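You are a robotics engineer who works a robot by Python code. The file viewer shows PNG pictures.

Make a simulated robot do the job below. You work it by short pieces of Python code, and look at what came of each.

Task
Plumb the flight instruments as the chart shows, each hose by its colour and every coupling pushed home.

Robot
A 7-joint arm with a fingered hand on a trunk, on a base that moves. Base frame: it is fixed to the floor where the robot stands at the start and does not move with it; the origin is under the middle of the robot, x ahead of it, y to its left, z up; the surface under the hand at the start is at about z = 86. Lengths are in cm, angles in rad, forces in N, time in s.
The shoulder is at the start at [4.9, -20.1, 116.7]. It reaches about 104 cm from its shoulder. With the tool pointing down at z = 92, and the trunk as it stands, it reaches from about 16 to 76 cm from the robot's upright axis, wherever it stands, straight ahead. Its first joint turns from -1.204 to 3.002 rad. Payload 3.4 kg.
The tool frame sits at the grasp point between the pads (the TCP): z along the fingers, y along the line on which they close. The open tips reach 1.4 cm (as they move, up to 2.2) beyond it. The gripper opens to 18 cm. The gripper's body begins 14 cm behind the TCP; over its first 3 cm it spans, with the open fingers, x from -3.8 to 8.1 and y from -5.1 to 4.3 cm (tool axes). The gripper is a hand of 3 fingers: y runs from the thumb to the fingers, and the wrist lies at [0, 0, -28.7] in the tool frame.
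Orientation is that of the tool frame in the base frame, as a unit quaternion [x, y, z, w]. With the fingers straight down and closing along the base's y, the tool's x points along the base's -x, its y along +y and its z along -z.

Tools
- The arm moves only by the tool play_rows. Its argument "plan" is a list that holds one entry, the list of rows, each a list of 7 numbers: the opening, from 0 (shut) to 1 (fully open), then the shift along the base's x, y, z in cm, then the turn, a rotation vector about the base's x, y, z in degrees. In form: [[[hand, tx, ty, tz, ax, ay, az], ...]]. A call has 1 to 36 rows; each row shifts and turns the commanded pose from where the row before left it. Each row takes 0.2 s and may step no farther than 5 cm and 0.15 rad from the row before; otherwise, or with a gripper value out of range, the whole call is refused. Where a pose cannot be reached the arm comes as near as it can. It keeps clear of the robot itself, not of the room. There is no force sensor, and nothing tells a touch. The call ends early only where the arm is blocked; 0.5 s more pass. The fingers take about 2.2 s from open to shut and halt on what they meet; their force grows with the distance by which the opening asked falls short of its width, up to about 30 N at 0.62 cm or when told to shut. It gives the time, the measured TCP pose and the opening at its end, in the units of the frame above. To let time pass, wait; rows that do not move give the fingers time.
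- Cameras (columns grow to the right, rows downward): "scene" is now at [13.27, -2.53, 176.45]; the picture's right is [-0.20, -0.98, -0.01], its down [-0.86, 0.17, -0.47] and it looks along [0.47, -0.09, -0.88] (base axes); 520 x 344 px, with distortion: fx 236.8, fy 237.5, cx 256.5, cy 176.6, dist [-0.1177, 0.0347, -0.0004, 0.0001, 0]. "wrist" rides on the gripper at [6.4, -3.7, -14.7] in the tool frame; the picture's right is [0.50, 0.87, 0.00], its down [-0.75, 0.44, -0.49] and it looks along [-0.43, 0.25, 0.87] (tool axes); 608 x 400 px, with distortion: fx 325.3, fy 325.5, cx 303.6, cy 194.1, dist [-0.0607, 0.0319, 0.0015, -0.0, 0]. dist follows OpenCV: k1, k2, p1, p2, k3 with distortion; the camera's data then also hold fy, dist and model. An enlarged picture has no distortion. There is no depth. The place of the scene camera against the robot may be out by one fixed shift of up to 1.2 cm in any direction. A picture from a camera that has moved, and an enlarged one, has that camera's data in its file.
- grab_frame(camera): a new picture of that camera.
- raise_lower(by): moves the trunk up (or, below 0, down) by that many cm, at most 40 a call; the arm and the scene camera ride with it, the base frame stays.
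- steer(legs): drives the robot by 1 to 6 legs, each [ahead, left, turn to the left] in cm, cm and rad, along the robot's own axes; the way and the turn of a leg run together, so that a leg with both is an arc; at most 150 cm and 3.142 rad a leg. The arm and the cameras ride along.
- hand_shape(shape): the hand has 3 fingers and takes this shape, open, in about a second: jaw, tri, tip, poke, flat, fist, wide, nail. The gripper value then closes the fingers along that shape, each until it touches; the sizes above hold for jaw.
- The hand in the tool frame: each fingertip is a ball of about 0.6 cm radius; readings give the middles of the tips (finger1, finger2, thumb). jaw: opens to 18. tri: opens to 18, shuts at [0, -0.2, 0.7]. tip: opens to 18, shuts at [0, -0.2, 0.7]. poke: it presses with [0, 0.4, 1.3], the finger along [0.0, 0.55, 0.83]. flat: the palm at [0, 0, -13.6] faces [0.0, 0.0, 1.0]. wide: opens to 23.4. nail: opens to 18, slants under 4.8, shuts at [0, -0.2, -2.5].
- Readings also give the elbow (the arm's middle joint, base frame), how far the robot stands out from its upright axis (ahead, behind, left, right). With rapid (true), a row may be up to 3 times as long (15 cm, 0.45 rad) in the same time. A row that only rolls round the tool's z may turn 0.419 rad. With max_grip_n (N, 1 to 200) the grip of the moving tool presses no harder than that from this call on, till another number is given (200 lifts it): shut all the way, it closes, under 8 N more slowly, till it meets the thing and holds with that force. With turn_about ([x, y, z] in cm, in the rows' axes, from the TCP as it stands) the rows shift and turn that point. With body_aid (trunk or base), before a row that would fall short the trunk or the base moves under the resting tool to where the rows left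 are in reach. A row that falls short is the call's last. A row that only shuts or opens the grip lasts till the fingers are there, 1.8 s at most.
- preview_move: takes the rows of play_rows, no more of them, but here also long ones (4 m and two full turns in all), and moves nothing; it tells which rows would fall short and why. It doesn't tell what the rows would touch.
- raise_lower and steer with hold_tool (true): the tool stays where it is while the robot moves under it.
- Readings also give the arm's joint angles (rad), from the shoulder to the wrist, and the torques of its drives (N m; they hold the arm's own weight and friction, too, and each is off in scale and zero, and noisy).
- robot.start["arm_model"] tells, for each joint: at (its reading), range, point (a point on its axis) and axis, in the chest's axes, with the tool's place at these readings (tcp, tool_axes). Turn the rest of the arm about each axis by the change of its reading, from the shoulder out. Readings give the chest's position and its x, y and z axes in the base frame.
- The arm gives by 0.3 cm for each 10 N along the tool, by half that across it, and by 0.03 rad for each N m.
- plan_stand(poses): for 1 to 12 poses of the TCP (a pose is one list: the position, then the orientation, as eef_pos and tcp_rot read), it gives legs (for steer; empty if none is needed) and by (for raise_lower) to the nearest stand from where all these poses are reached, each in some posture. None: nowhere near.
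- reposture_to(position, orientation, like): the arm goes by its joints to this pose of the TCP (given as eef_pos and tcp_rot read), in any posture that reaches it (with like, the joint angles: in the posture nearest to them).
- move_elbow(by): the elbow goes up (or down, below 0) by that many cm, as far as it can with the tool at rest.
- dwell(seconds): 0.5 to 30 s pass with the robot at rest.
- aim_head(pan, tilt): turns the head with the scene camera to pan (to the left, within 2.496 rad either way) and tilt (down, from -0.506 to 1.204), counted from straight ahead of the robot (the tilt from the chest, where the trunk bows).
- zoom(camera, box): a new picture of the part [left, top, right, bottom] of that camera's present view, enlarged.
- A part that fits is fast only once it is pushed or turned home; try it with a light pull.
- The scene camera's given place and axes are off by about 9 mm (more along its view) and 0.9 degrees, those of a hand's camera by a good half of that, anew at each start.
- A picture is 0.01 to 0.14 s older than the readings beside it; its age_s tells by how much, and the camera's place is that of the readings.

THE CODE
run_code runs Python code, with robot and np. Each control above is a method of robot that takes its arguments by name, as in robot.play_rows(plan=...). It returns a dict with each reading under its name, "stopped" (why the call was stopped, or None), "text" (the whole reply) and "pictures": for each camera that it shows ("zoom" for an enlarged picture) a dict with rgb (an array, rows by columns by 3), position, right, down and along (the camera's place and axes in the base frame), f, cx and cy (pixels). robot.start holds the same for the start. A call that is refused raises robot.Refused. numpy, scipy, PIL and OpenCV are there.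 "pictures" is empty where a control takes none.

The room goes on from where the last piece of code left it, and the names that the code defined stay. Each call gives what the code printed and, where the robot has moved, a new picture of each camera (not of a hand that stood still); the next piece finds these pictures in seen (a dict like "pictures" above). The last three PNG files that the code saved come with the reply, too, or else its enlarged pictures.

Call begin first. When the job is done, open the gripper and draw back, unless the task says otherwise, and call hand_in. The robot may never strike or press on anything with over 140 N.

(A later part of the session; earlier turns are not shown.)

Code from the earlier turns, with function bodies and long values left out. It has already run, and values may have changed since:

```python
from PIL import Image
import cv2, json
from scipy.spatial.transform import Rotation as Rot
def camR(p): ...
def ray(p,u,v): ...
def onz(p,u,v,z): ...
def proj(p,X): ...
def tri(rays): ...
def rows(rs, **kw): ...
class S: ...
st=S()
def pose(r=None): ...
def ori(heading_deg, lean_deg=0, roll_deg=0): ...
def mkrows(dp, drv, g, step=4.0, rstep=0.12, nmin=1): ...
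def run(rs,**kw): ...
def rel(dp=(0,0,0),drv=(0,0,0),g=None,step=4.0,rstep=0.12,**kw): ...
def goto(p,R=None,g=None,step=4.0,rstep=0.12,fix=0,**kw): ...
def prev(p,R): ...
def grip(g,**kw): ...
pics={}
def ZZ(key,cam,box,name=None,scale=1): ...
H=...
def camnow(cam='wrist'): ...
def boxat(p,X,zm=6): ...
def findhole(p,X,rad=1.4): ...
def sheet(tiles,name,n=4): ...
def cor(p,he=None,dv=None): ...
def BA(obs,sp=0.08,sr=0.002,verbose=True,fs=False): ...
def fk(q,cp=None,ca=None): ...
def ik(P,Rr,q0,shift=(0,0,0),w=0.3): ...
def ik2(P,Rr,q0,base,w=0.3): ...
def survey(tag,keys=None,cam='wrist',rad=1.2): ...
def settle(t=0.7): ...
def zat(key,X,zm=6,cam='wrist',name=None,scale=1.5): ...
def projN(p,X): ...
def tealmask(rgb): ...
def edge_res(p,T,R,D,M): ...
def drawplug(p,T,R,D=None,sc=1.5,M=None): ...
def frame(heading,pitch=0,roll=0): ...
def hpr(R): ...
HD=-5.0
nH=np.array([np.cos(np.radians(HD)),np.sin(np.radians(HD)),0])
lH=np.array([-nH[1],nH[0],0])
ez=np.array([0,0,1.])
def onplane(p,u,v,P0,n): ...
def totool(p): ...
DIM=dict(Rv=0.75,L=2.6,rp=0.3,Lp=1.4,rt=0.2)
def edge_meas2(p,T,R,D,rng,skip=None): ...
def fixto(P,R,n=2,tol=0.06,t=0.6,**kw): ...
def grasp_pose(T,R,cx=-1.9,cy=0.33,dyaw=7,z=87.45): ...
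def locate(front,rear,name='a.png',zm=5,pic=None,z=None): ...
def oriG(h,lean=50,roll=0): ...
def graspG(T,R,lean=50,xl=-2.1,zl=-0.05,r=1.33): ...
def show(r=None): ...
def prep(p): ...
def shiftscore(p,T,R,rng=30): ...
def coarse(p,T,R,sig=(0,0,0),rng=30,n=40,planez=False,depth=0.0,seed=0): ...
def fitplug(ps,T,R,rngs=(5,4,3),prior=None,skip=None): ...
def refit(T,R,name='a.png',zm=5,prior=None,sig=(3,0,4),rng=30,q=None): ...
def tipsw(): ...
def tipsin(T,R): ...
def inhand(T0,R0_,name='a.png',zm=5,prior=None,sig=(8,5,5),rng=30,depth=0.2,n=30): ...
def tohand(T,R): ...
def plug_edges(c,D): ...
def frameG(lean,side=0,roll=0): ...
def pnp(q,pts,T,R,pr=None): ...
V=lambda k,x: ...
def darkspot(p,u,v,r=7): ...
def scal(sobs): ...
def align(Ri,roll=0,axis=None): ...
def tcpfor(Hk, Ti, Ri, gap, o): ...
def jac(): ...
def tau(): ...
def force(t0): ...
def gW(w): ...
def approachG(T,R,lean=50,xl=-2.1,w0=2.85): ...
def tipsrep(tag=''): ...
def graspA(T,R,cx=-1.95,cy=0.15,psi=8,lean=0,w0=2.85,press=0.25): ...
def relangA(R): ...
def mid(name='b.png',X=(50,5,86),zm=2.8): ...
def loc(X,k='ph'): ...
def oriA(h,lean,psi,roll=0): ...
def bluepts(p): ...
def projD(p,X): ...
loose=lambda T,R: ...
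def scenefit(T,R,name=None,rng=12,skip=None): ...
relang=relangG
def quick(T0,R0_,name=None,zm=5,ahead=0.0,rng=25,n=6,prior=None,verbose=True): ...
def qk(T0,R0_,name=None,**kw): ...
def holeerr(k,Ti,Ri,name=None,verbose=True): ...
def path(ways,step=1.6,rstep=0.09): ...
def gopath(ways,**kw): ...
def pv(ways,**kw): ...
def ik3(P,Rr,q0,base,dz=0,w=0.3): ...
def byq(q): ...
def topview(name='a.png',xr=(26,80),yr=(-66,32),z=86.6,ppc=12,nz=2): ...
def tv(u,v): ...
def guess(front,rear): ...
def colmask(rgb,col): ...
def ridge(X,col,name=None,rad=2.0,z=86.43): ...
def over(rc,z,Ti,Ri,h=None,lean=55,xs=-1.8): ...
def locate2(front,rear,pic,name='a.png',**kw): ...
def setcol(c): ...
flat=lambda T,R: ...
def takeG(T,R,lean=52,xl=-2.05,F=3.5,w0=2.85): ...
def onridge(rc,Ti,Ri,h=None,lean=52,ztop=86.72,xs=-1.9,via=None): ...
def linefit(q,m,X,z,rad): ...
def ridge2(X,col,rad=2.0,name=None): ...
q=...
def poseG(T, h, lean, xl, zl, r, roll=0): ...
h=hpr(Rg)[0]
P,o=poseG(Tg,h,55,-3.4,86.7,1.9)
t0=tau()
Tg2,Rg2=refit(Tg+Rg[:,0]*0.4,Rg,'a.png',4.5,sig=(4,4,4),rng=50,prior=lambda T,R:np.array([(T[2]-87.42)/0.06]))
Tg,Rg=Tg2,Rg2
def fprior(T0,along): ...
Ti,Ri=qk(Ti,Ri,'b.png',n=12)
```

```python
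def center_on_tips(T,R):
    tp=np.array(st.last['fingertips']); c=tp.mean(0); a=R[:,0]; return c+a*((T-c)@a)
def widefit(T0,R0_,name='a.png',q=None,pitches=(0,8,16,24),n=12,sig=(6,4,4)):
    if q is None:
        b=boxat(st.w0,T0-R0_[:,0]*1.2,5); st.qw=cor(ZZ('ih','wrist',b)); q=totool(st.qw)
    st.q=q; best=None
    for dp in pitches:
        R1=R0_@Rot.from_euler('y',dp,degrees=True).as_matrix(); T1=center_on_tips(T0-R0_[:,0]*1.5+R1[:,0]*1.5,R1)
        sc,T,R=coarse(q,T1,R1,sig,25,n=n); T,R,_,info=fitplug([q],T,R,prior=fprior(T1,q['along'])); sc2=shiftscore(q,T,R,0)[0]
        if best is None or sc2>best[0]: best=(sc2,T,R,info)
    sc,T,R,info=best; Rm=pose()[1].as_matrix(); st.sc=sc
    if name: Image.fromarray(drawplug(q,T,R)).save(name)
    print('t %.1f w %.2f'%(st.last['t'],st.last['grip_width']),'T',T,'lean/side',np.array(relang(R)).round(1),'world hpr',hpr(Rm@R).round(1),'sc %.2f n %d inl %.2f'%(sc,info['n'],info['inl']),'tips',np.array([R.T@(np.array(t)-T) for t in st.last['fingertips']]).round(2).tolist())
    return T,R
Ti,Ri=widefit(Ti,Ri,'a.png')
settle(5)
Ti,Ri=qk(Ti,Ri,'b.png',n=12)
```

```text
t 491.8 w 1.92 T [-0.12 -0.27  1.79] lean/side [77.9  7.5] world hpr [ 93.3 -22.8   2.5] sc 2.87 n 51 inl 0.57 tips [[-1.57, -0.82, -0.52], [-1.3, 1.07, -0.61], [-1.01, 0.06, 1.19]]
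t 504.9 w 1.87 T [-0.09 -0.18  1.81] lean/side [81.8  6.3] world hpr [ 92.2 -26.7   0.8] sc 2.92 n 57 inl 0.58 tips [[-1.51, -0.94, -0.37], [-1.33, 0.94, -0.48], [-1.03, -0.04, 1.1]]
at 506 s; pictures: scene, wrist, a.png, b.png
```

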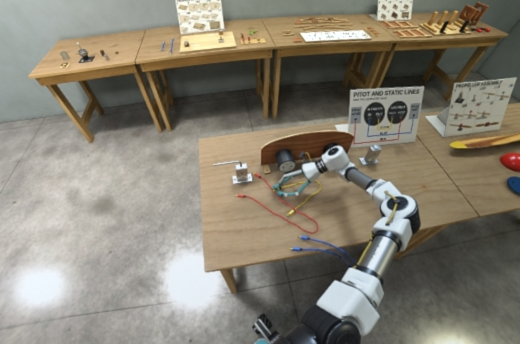

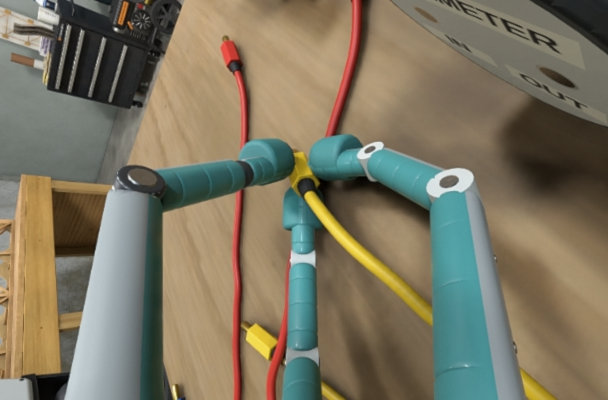

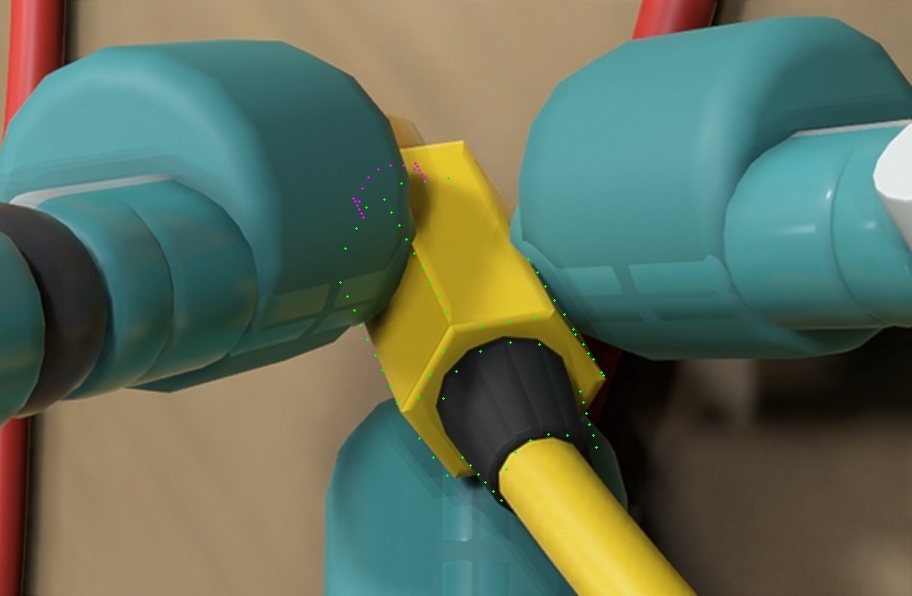

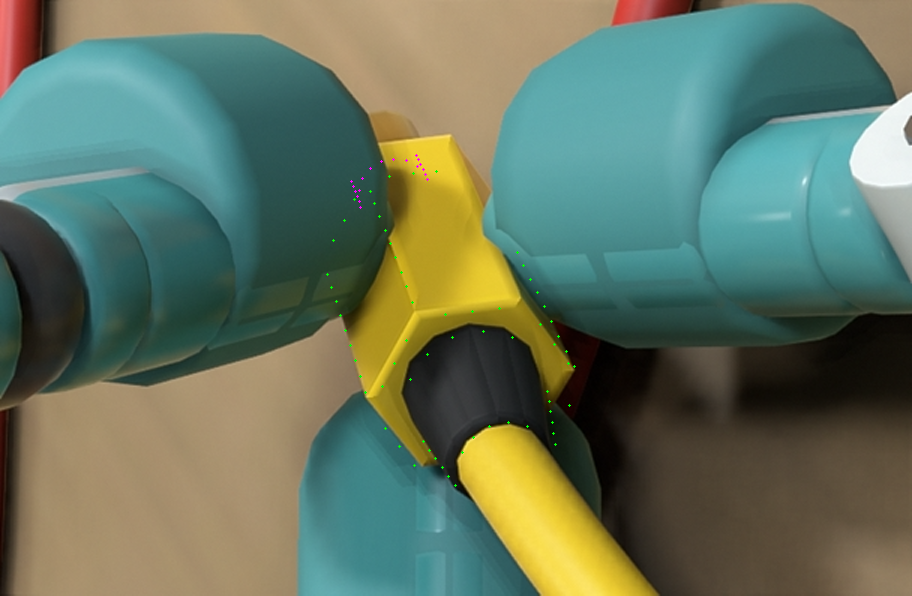

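```python
V=lambda k,x:(x,DIM['Rv']*np.cos(k*np.pi/3),DIM['Rv']*np.sin(k*np.pi/3)); L_=-DIM['L']
q=st.q
T1,R1=pnp(q,[(V(1,L_),(367,396)),(V(2,L_),(416,309)),(V(3,L_),(519,300)),(V(4,L_),(574,367)),(V(0,L_),(423,465)),(V(3,0),(450,136))],Ti,Ri)
print(T1,relang(R1))
T1,R1,_,info=fitplug([q],T1,R1,rngs=(4,3,3)); print(T1,relang(R1),info,np.array([R1.T@(np.array(t)-T1) for t in st.last['fingertips']]),shiftscore(q,T1,R1,0))
Image.fromarray(drawplug(q,T1,R1)).save('a.png')
```

```text
pnp [0.2 0.1 0.5 1.1 0.9 1.9 0.7 1.1 0.  0.3 0.1 0. ]
[-0.03 -0.32  2.26] (np.float64(78.12900816119951), np.float64(2.0461186605594874))
[ 0.06 -0.36  2.05] (np.float64(78.24582645288753), np.float64(1.7538838262159129)) {'n': 55, 'med': 0.28723653276781014, 'inl': 0.9272727272727272, 'sd': array([0.01, 0.01, 0.03, 0.  , 0.  , 0.  ])} [[-1.7  -0.9  -0.41]
 [-1.69  1.   -0.51]
 [-1.22  0.04  1.04]] (np.float64(3.375168984495401), array([0, 0]))
at 506 s; pictures: a.png
```

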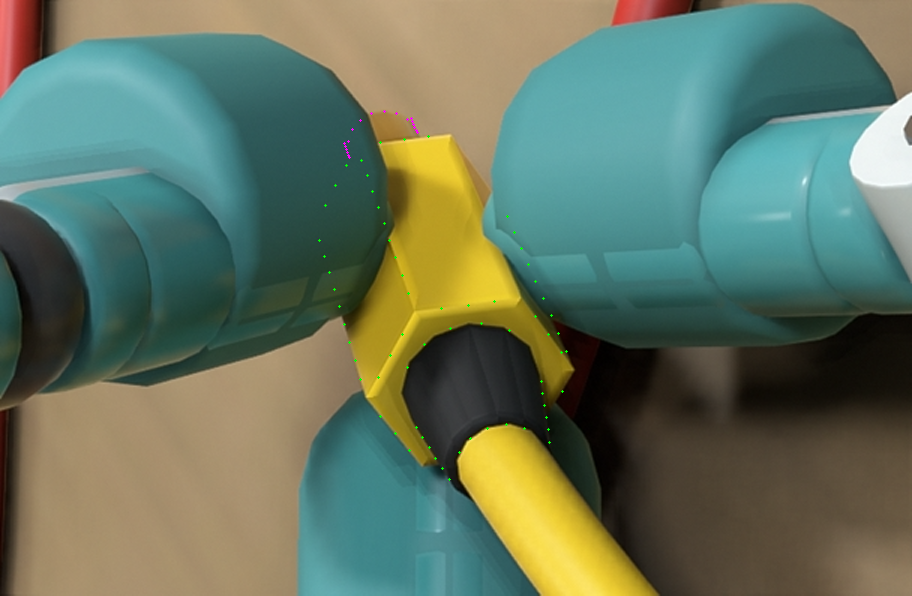

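```python
Ti,Ri=T1,R1
def track(T0,R0_,name='a.png',n=14,sig=(3,4,3),q=None,verbose=True,zm=5,ahead=0):
    if q is None:
        b=boxat(st.w0,T0+R0_[:,0]*(ahead-1.2),zm); st.qw=cor(ZZ('ih','wrist',b)); q=totool(st.qw)
    st.q=q; rs=np.random.RandomState(1); c=[]
    for i in range(n*2):
        R1=R0_@Rot.from_rotvec(rs.randn(3)*np.radians(sig)*(i>0)).as_matrix(); T1=T0-R0_[:,0]*1.5+R1[:,0]*(1.5+rs.randn()*0.15*(i>0))
        sc,sh=shiftscore(q,T1,R1,20); C=T1-R1[:,0]*1.5; c.append((sc,T1+onplane(q,*(projN(q,C)[0]+sh),C,q['along'])-C,R1))
    c.sort(key=lambda x:-x[0]); best=None
    for sc,T1,R1 in c[:3]:
        T,R,_,info=fitplug([q],T1,R1,rngs=(6,4,3),prior=fprior(T1,q['along'])); sc2=shiftscore(q,T,R,0)[0]+info['inl']*0.5
        if best is None or sc2>best[0]: best=(sc2,T,R,info)
        if info['inl']>0.9 and info['n']>42: break
    sc,T,R,info=best; Rm=pose()[1].as_matrix(); st.sc=sc; st.info=info
    if name: Image.fromarray(drawplug(q,T,R)).save(name)
    if verbose: print('t %.1f w %.2f'%(st.last['t'],st.last['grip_width']),'T',T,'lean/side',np.array(relang(R)).round(1),'world hpr',hpr(Rm@R).round(1),'sc %.2f n %d inl %.2f'%(sc,info['n'],info['inl']),'tips',np.array([R.T@(np.array(t)-T) for t in st.last['fingertips']]).round(2).tolist())
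    return T,R
ok=gopath([([60.5,-6,92.5],oriG(78,62)),([59,-16,94],oriG(45,68))],step=1.3,rstep=0.07); settle(0.6); show()
Ti,Ri=track(Ti,Ri,'a.png'); mid('b.png',(52,-12,86),3.2)
```

```text
t 514.7 p [ 58.99 -15.94  93.84] zt head 45.3 lean 68.1 side 0.1 w 1.9 tips [[0.84, 0.39, 0.59], [-0.86, 0.53, 0.48], [0.02, -1.13, 0.64]] q [-0.824, 0.965, 0.929, 1.559, -0.78, 0.897, -1.365] elbow [4.39, -31.1, 102.89]
t 514.7 w 1.90 T [ 0.03 -0.36  2.13] lean/side [79.4 -1.1] world hpr [ 44.2 -11.3  -1.9] sc 4.03 n 57 inl 0.88 tips [[-1.63, -0.83, -0.48], [-1.8, 0.87, -0.54], [-1.32, -0.05, 1.03]]
at 520 s; pictures: scene, wrist, a.png, b.png
```

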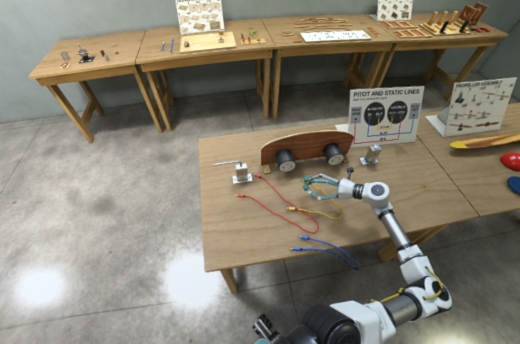

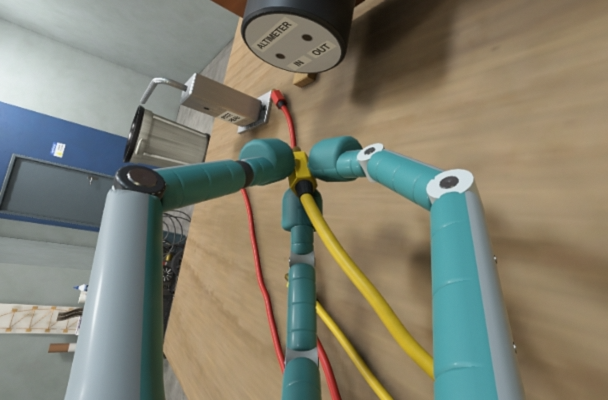

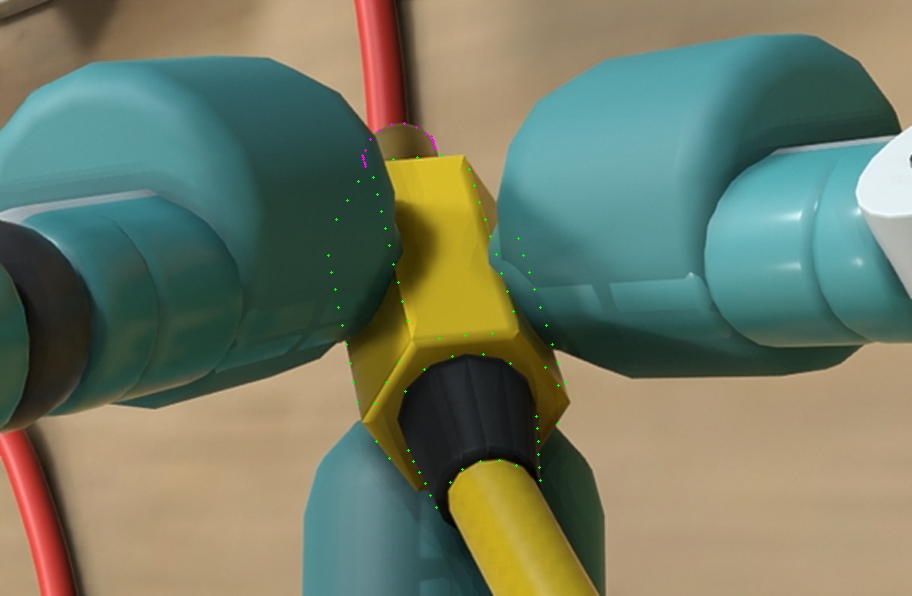

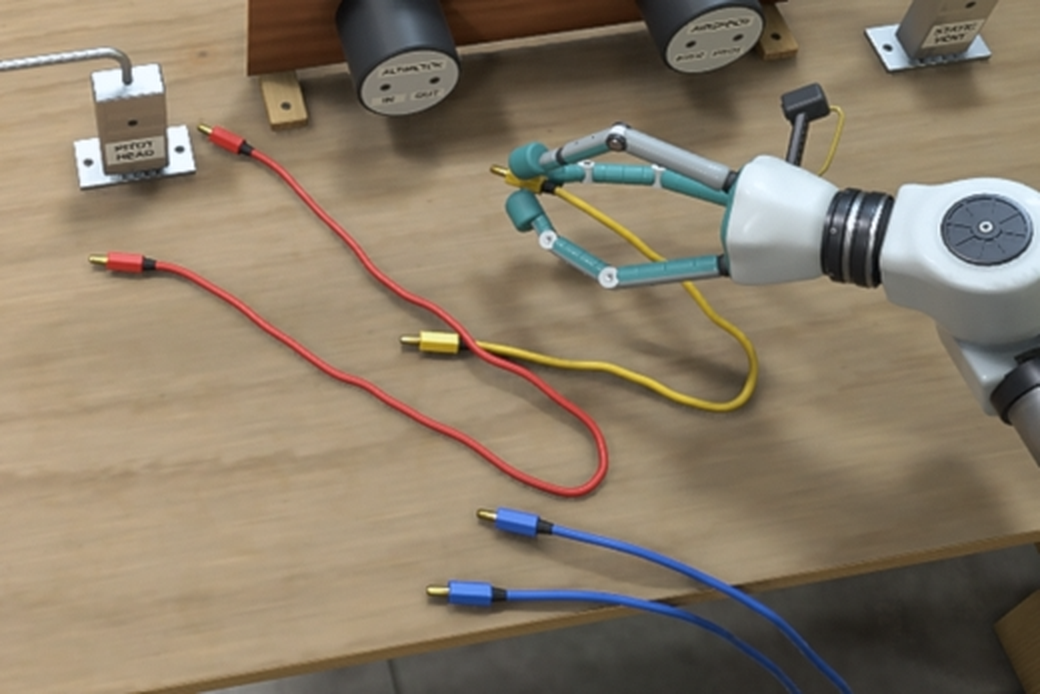

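```python
def align(Ri,roll=0,axis=None):
    axis=nH if axis is None else axis
    o=oriG(HD,relang(Ri)[0],roll); a=o.apply(Ri[:,0]); v=np.cross(a,axis); ang=np.arctan2(np.linalg.norm(v),a@axis)
    return Rot.from_rotvec(v/max(np.linalg.norm(v),1e-9)*ang)*o
o=align(Ri); P=tcpfor(H['sS'],Ti,Ri,3,o); print(P)
ok=gopath([([60.5,-25,94],oriG(20,73)),(P,o)],step=1.3,rstep=0.07); settle(0.8); show()
Ti,Ri=track(Ti,Ri,'a.png'); e,Hm=holeerr('sS',Ti,Ri,'b.png'); mid('c.png',(52,-20,86),3.2)
```

```text
[ 61.98 -32.04  93.19]
t 528.3 p [ 62.06 -32.24  93.19] zt head -4.1 lean 79.0 side -0.1 w 1.85 tips [[0.84, 0.39, 0.59], [-0.89, 0.41, 0.52], [0.06, -1.13, 0.55]] q [-0.97, 0.834, 0.869, 1.74, -0.988, -0.086, -0.965] elbow [-1.8, -30.72, 103.31]
t 528.3 w 1.85 T [ 0.05 -0.36  2.25] lean/side [82.  -4.2] world hpr [-8.3 -2.9 -6.2] sc 3.90 n 62 inl 0.84 tips [[-1.69, -0.86, -0.6], [-1.88, 0.85, -0.44], [-1.57, -0.23, 0.98]]
   hole found True off [-0.   -0.14 -0.12]  hole-tip (gap,left,up) [ 2.79  0.17 -0.  ]
at 534 s; pictures: scene, wrist, a.png, b.png, c.png
```

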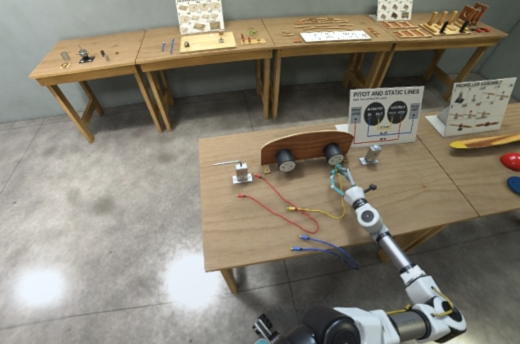

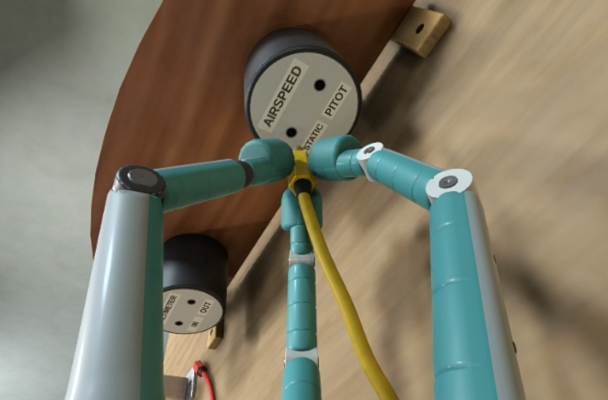

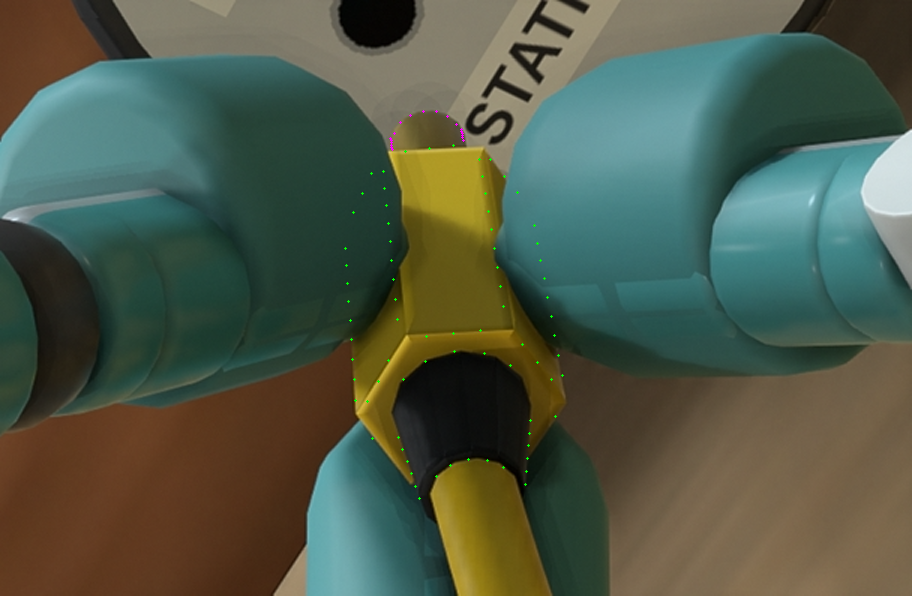

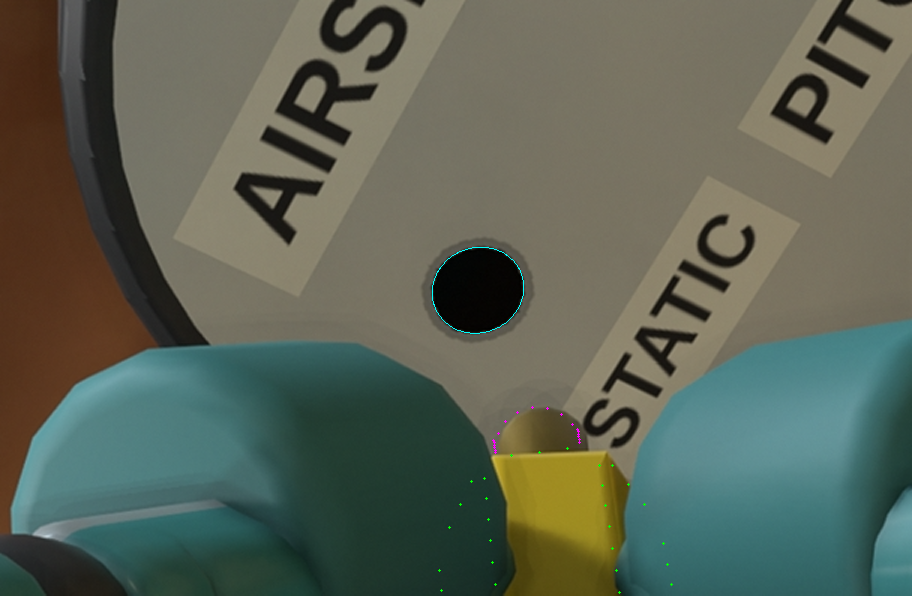

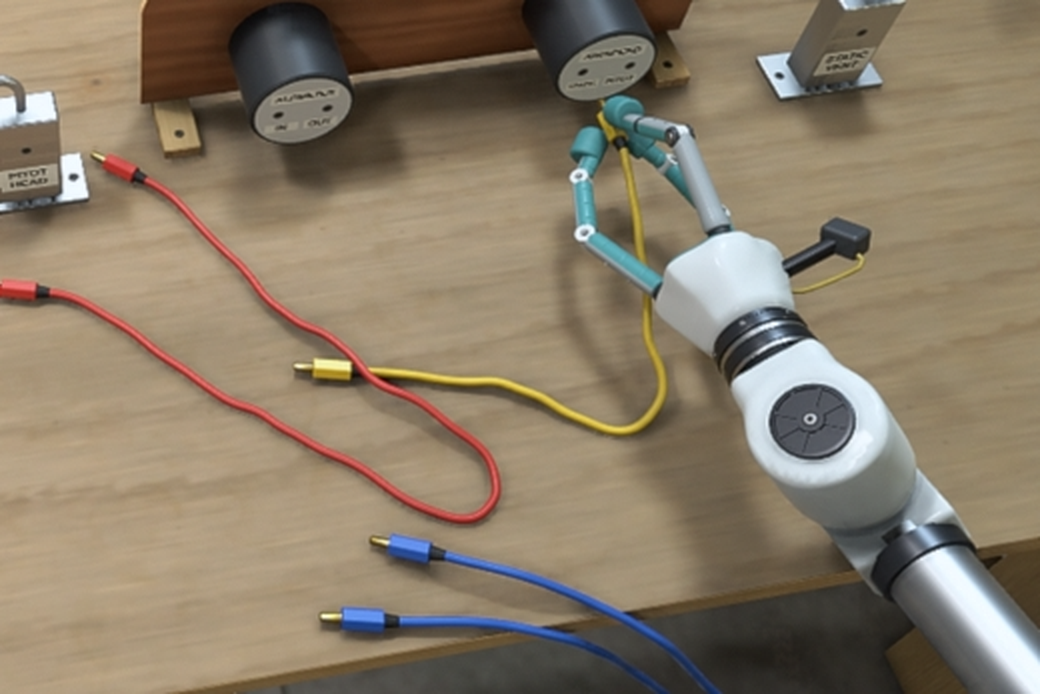

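```python
r=robot.move_elbow(by=-8); st.last=r; settle(0.8); show()
def servo(k,gap,name=None,rot=True,step=0.6,roll=0):
    global Ti,Ri
    Ti,Ri=track(Ti,Ri,name); e,Hm=holeerr(k,Ti,Ri)
    o=align(Ri,roll) if rot else pose()[1]
    goto(tcpfor(Hm,Ti,Ri,gap,o),o,step=step,rstep=0.04); settle(0.8)
servo('sS',1.0); show()
Ti,Ri=track(Ti,Ri,'a.png'); e,Hm=holeerr('sS',Ti,Ri,'b.png')
```

```text
t 540.1 p [ 62.01 -32.27  93.22] zt head -4.5 lean 79.1 side 0.1 w 1.74 tips [[0.87, 0.39, 0.63], [-0.94, 0.38, 0.56], [-0.04, -1.28, 0.58]] q [-0.686, 0.67, 0.808, 1.969, 0.297, -0.312, -2.477] elbow [-2.7, -25.71, 94.96]
t 540.1 w 1.74 T [-0.01 -0.44  2.23] lean/side [82.9 -3.6] world hpr [-8.1 -3.8 -1.9] sc 3.54 n 66 inl 0.77 tips [[-1.63, -0.96, -0.66], [-1.81, 0.84, -0.58], [-1.53, -0.1, 1.04]]
   hole found True off [-0.   -0.03 -0.02]  hole-tip (gap,left,up) [ 2.84  0.26 -0.  ]
t 547.1 p [ 63.85 -32.13  92.86] zt head -1.1 lean 83.0 side -0.3 w 1.88 tips [[1.0, 0.31, 0.54], [-0.94, 0.5, 0.51], [-0.03, -1.17, 0.53]] q [-0.654, 0.7, 0.766, 1.866, 0.311, -0.157, -2.51] elbow [-1.03, -25.98, 94.8]
t 547.1 w 1.88 T [ 0.21 -0.4   2.34] lean/side [83.3 -3.9] world hpr [-5.  -0.3 -1.8] sc 3.40 n 67 inl 0.78 tips [[-1.81, -0.91, -0.52], [-2.0, 1.03, -0.66], [-1.72, 0.09, 0.98]]
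   hole found True off [-0.   -0.1  -0.08]  hole-tip (gap,left,up) [ 0.9  -0.12  0.11]
at 551 s; pictures: scene, wrist, a.png, b.png
```

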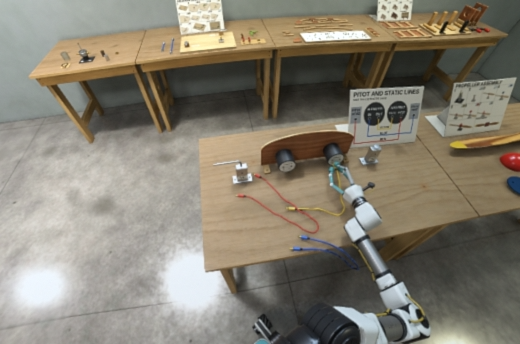

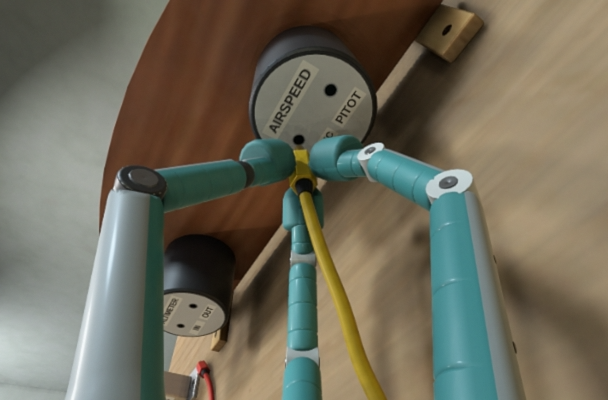

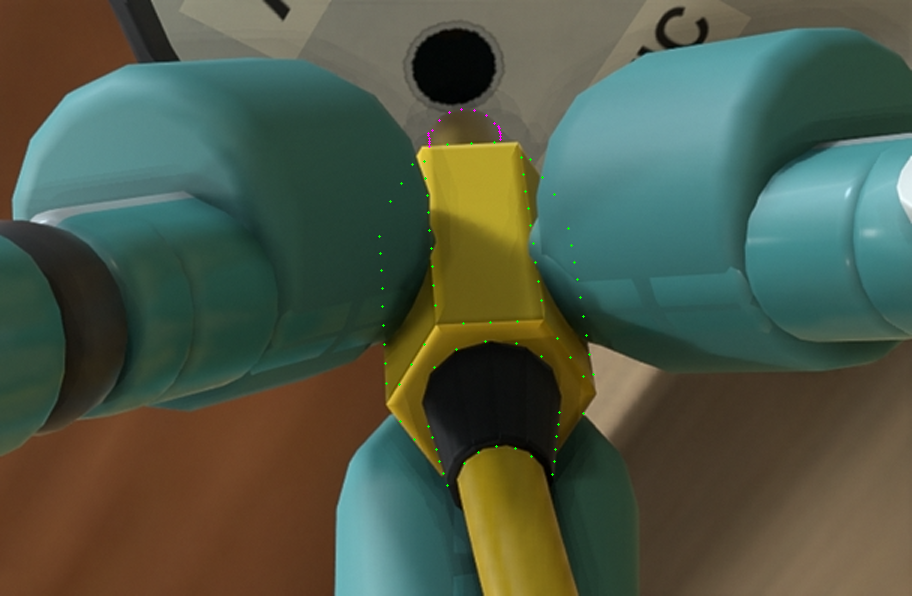

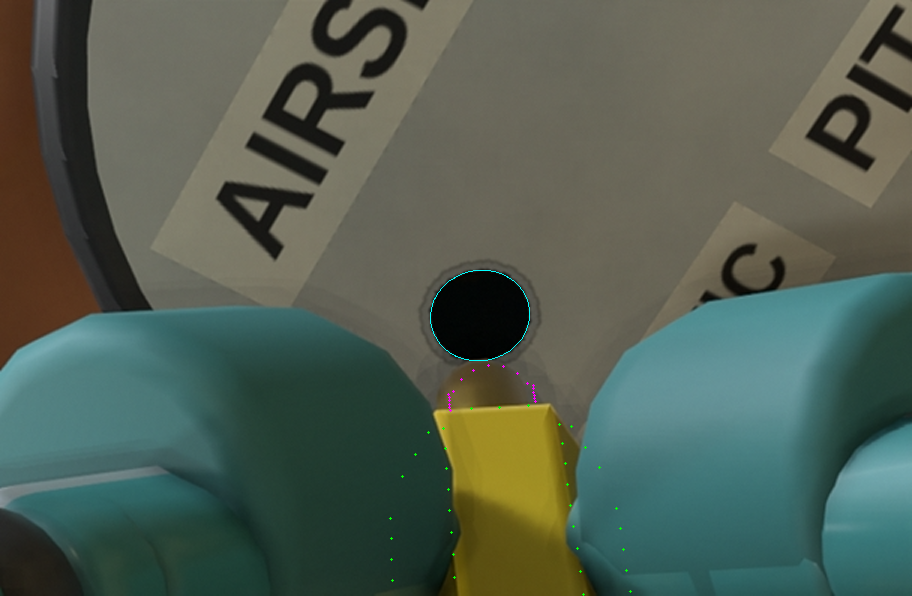

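```python
def both(k,name='a.png',n=8):
    global Ti,Ri
    Ti,Ri=track(Ti,Ri,None,n=n,ahead=0.5); P,Rw=pose(); q=st.qw; f=findhole(q,H[k],0.6)
    Hm=onplane(q,f[1],f[2],H[k],nH) if f else st.Hm
    st.Hm=Hm; tip=P+Rw.apply(Ti+Ri[:,0]*DIM['Lp']); d=Hm-tip; e=np.array([d@nH,d@lH,d[2]]); print('   hole',bool(f),'(gap,left,up)',e)
    if name:
        im=drawplug(st.q,Ti,Ri); ring=np.array([Hm+0.36*(lH*np.cos(a)+ez*np.sin(a)) for a in np.linspace(0,6.28,24)])
        for a in (projN(q,ring)+.5)*1.5-.5: cv2.circle(im,(int(round(a[0])),int(round(a[1]))),1,(0,255,255),-1)
        Image.fromarray(im).save(name)
    return e
def loc2w(e): return nH*e[0]+lH*e[1]+ez*e[2]
st.Hm=Hm; e=both('sS',None)
rel(loc2w([e[0]-0.45,e[1],e[2]]),step=0.25); settle(0.6); t0=tau()
e=both('sS','a.png')
```

```text
t 547.1 w 1.88 T [ 0.15 -0.44  2.4 ] lean/side [82.  -4.3] world hpr [-5.4  1.  -0.9] sc 3.38 n 64 inl 0.72 tips [[-1.87, -0.98, -0.5], [-2.08, 0.95, -0.66], [-1.76, 0.04, 0.98]]
   hole True (gap,left,up) [ 0.85 -0.17  0.05]
t 560.7 w 1.71 T [ 0.11 -0.44  2.34] lean/side [85.  -5.4] world hpr [-6.5 -1.9 -0.7] sc 3.44 n 62 inl 0.71 tips [[-1.84, -0.98, -0.75], [-2.03, 0.8, -0.67], [-1.74, -0.02, 0.88]]
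   hole False (gap,left,up) [ 0.48  0.02 -0.07]
at 562 s; pictures: scene, wrist, a.png
```

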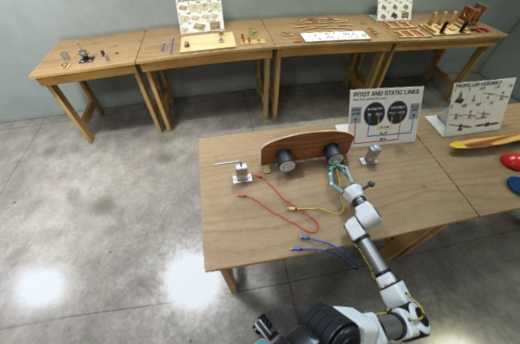

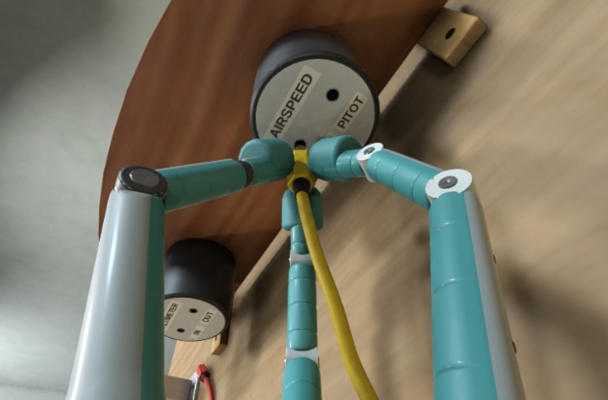

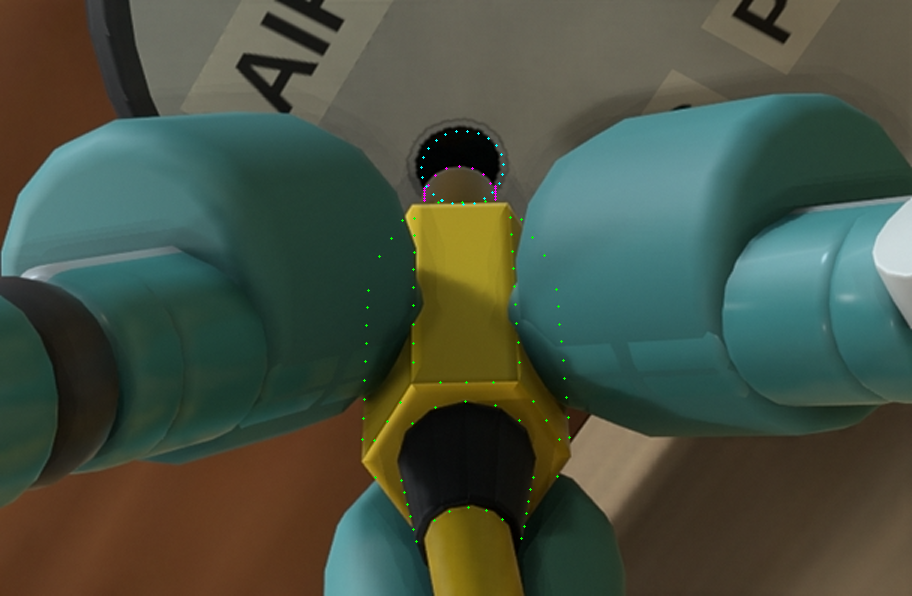

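```python
def fl(t0): F=force(t0); return np.array([F@nH,F@lH,F[2]])
rel(loc2w([0.3,0.0,-0.04]),step=0.15); rel(loc2w([0.9,0,0]),step=0.15); settle(0.5); print('F',fl(t0))
e=both('sS','a.png'); p=zat('s',H['sS']-nH*2,6,'scene','b.png',2)
```

```text
F [-5.84  0.04  0.27]
t 568.3 w 1.68 T [ 0.14 -0.3   2.3 ] lean/side [83.5 -4.7] world hpr [-5.7 -0.5 -1.2] sc 3.47 n 62 inl 0.69 tips [[-1.81, -0.92, -0.58], [-1.98, 0.9, -0.57], [-1.66, 0.02, 1.06]]
   hole False (gap,left,up) [-0.53 -0.06  0.08]
at 568 s; pictures: scene, wrist, a.png, b.png
```

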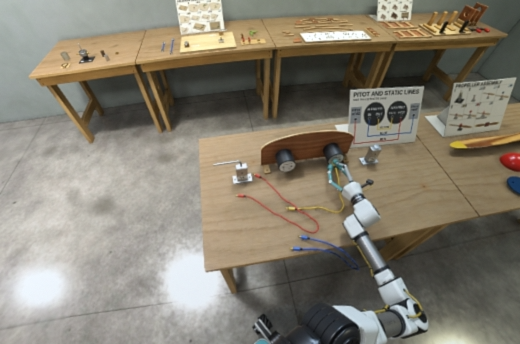

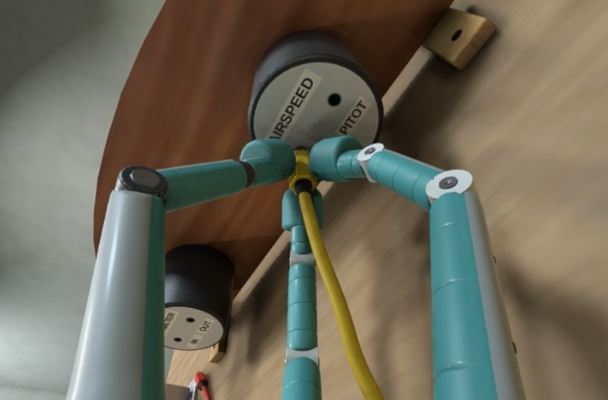

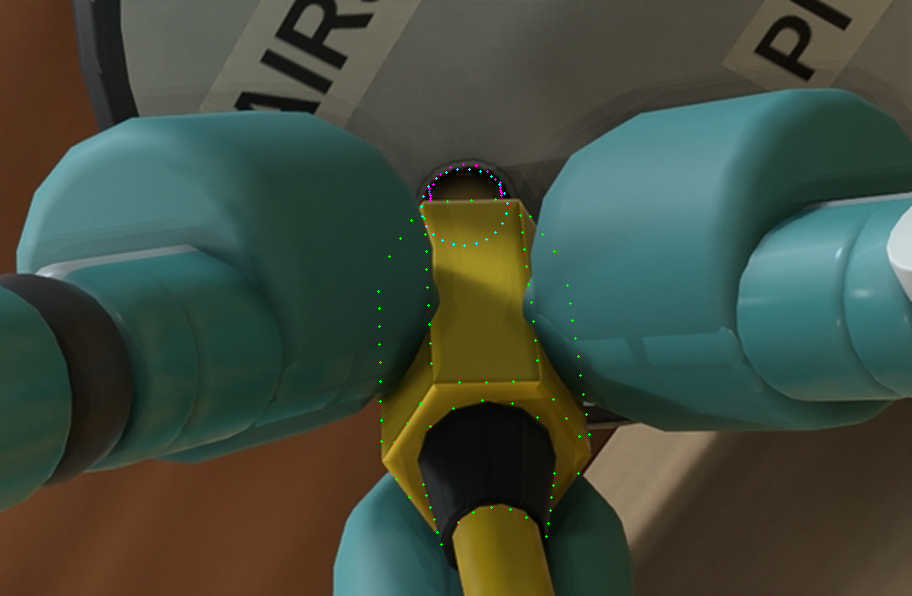

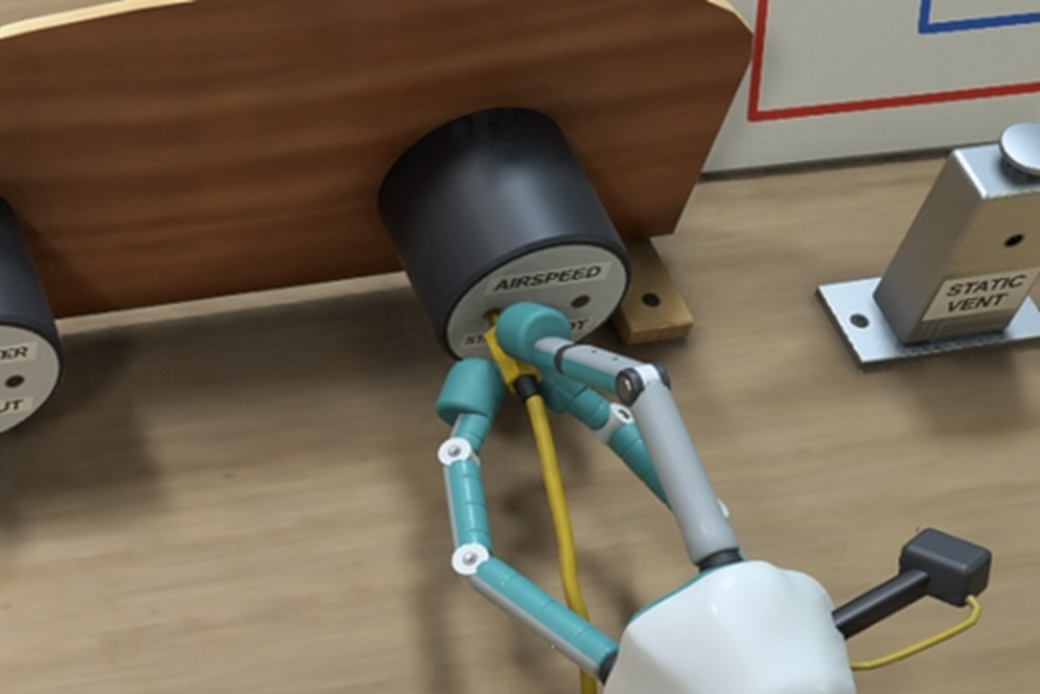

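```python
grip(0.0,max_grip_n=12)
for i in range(3):
    rel(loc2w([0.3,0,0]),step=0.15); settle(0.5); print('F',fl(t0),'tcp',loc(pose()[0],'sS'))
    e=both('sS','a.png',n=4)
p=zat('s',H['sS']-nH*2,6,'scene','b.png',2)
```

```text
F [-9.22  0.32 -0.19] tcp [-3.01 -0.16 -0.22]
t 570.4 w 1.85 T [-0.01 -0.28  2.28] lean/side [83.2 -3.6] world hpr [-4.6 -0.4 -0.9] sc 3.21 n 56 inl 0.71 tips [[-1.8, -1.03, -0.55], [-1.94, 0.79, -0.55], [-1.66, -0.13, 0.99]]
   hole False (gap,left,up) [-0.69 -0.12  0.16]
F [-9.12  0.16  0.05] tcp [-2.64 -0.13 -0.11]
t 571.7 w 1.87 T [ 0.01 -0.3   2.26] lean/side [82.8 -3.7] world hpr [-4.6  0.1 -1.6] sc 3.07 n 44 inl 0.86 tips [[-1.8, -1.01, -0.57], [-1.94, 0.81, -0.54], [-1.64, -0.12, 0.98]]
   hole False (gap,left,up) [-1.05 -0.14  0.01]
F [-13.76   0.33  -0.  ] tcp [-2.57 -0.18 -0.12]
t 573.0 w 1.92 T [ 0.04 -0.26  2.24] lean/side [83.9 -3.5] world hpr [-4.4 -1.  -2.4] sc 2.98 n 47 inl 0.81 tips [[-1.76, -0.97, -0.57], [-1.89, 0.85, -0.52], [-1.63, -0.11, 0.99]]
   hole False (gap,left,up) [-1.09 -0.06  0.1 ]
at 573 s; pictures: scene, wrist, a.png, b.png
```

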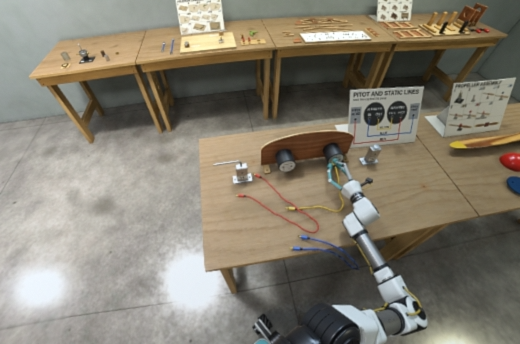

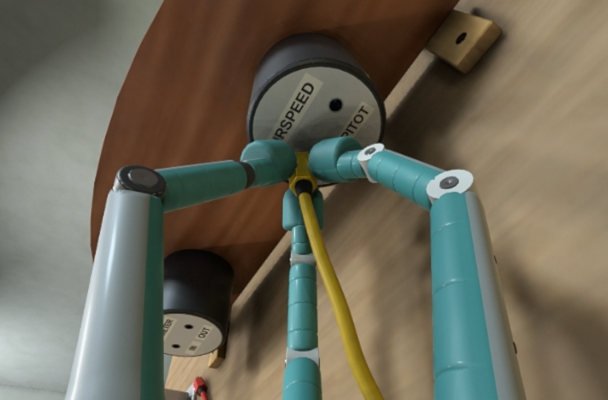

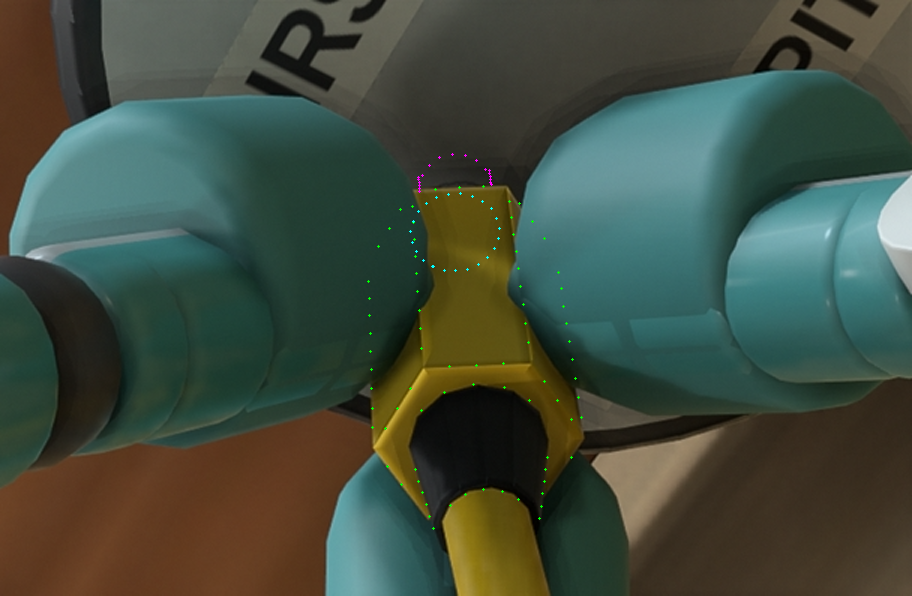

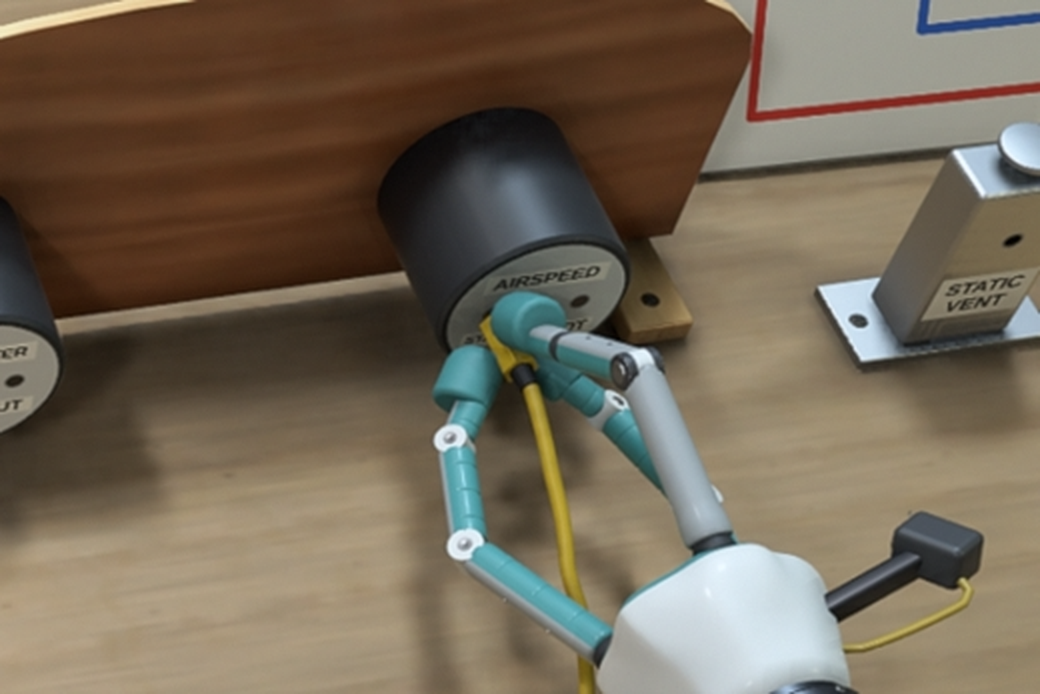

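```python
grip(0.0,max_grip_n=16)
for i in range(3):
    rel(loc2w([0.25,0,0]),step=0.13); settle(0.5); print('F',fl(t0),'tcp',loc(pose()[0],'sS'))
    e=both('sS','a.png',n=4)
    if fl(t0)[0]<-24: break
p=zat('s',H['sS']-nH*2,6,'scene','b.png',2)
```

```text
F [-16.04   0.51   0.54] tcp [-2.38 -0.19 -0.15]
t 575.0 w 1.88 T [ 0.19 -0.13  2.12] lean/side [83.8 -3.5] world hpr [-4.4 -0.8 -1.6] sc 3.04 n 50 inl 0.68 tips [[-1.66, -0.74, -0.52], [-1.77, 1.0, -0.42], [-1.51, 0.06, 1.11]]
   hole False (gap,left,up) [-1.16  0.11  0.23]
F [-17.71   0.86   0.5 ] tcp [-2.   -0.17 -0.2 ]
t 576.2 w 1.90 T [ 0.06 -0.19  1.96] lean/side [83.7 -2.8] world hpr [-3.7 -0.7 -1.6] sc 3.00 n 43 inl 0.74 tips [[-1.49, -0.79, -0.45], [-1.56, 0.81, -0.54], [-1.35, -0.04, 1.03]]
   hole False (gap,left,up) [-1.39 -0.04  0.2 ]
F [-19.03   1.43   0.12] tcp [-1.98 -0.16 -0.08]
t 577.4 w 1.90 T [ 0.02 -0.26  2.14] lean/side [83.5 -2.8] world hpr [-3.7 -0.6 -1.8] sc 3.00 n 41 inl 0.76 tips [[-1.68, -0.84, -0.5], [-1.74, 0.77, -0.58], [-1.53, -0.09, 0.99]]
   hole False (gap,left,up) [-1.59 -0.11  0.03]
at 577 s; pictures: scene, wrist, a.png, b.png
```

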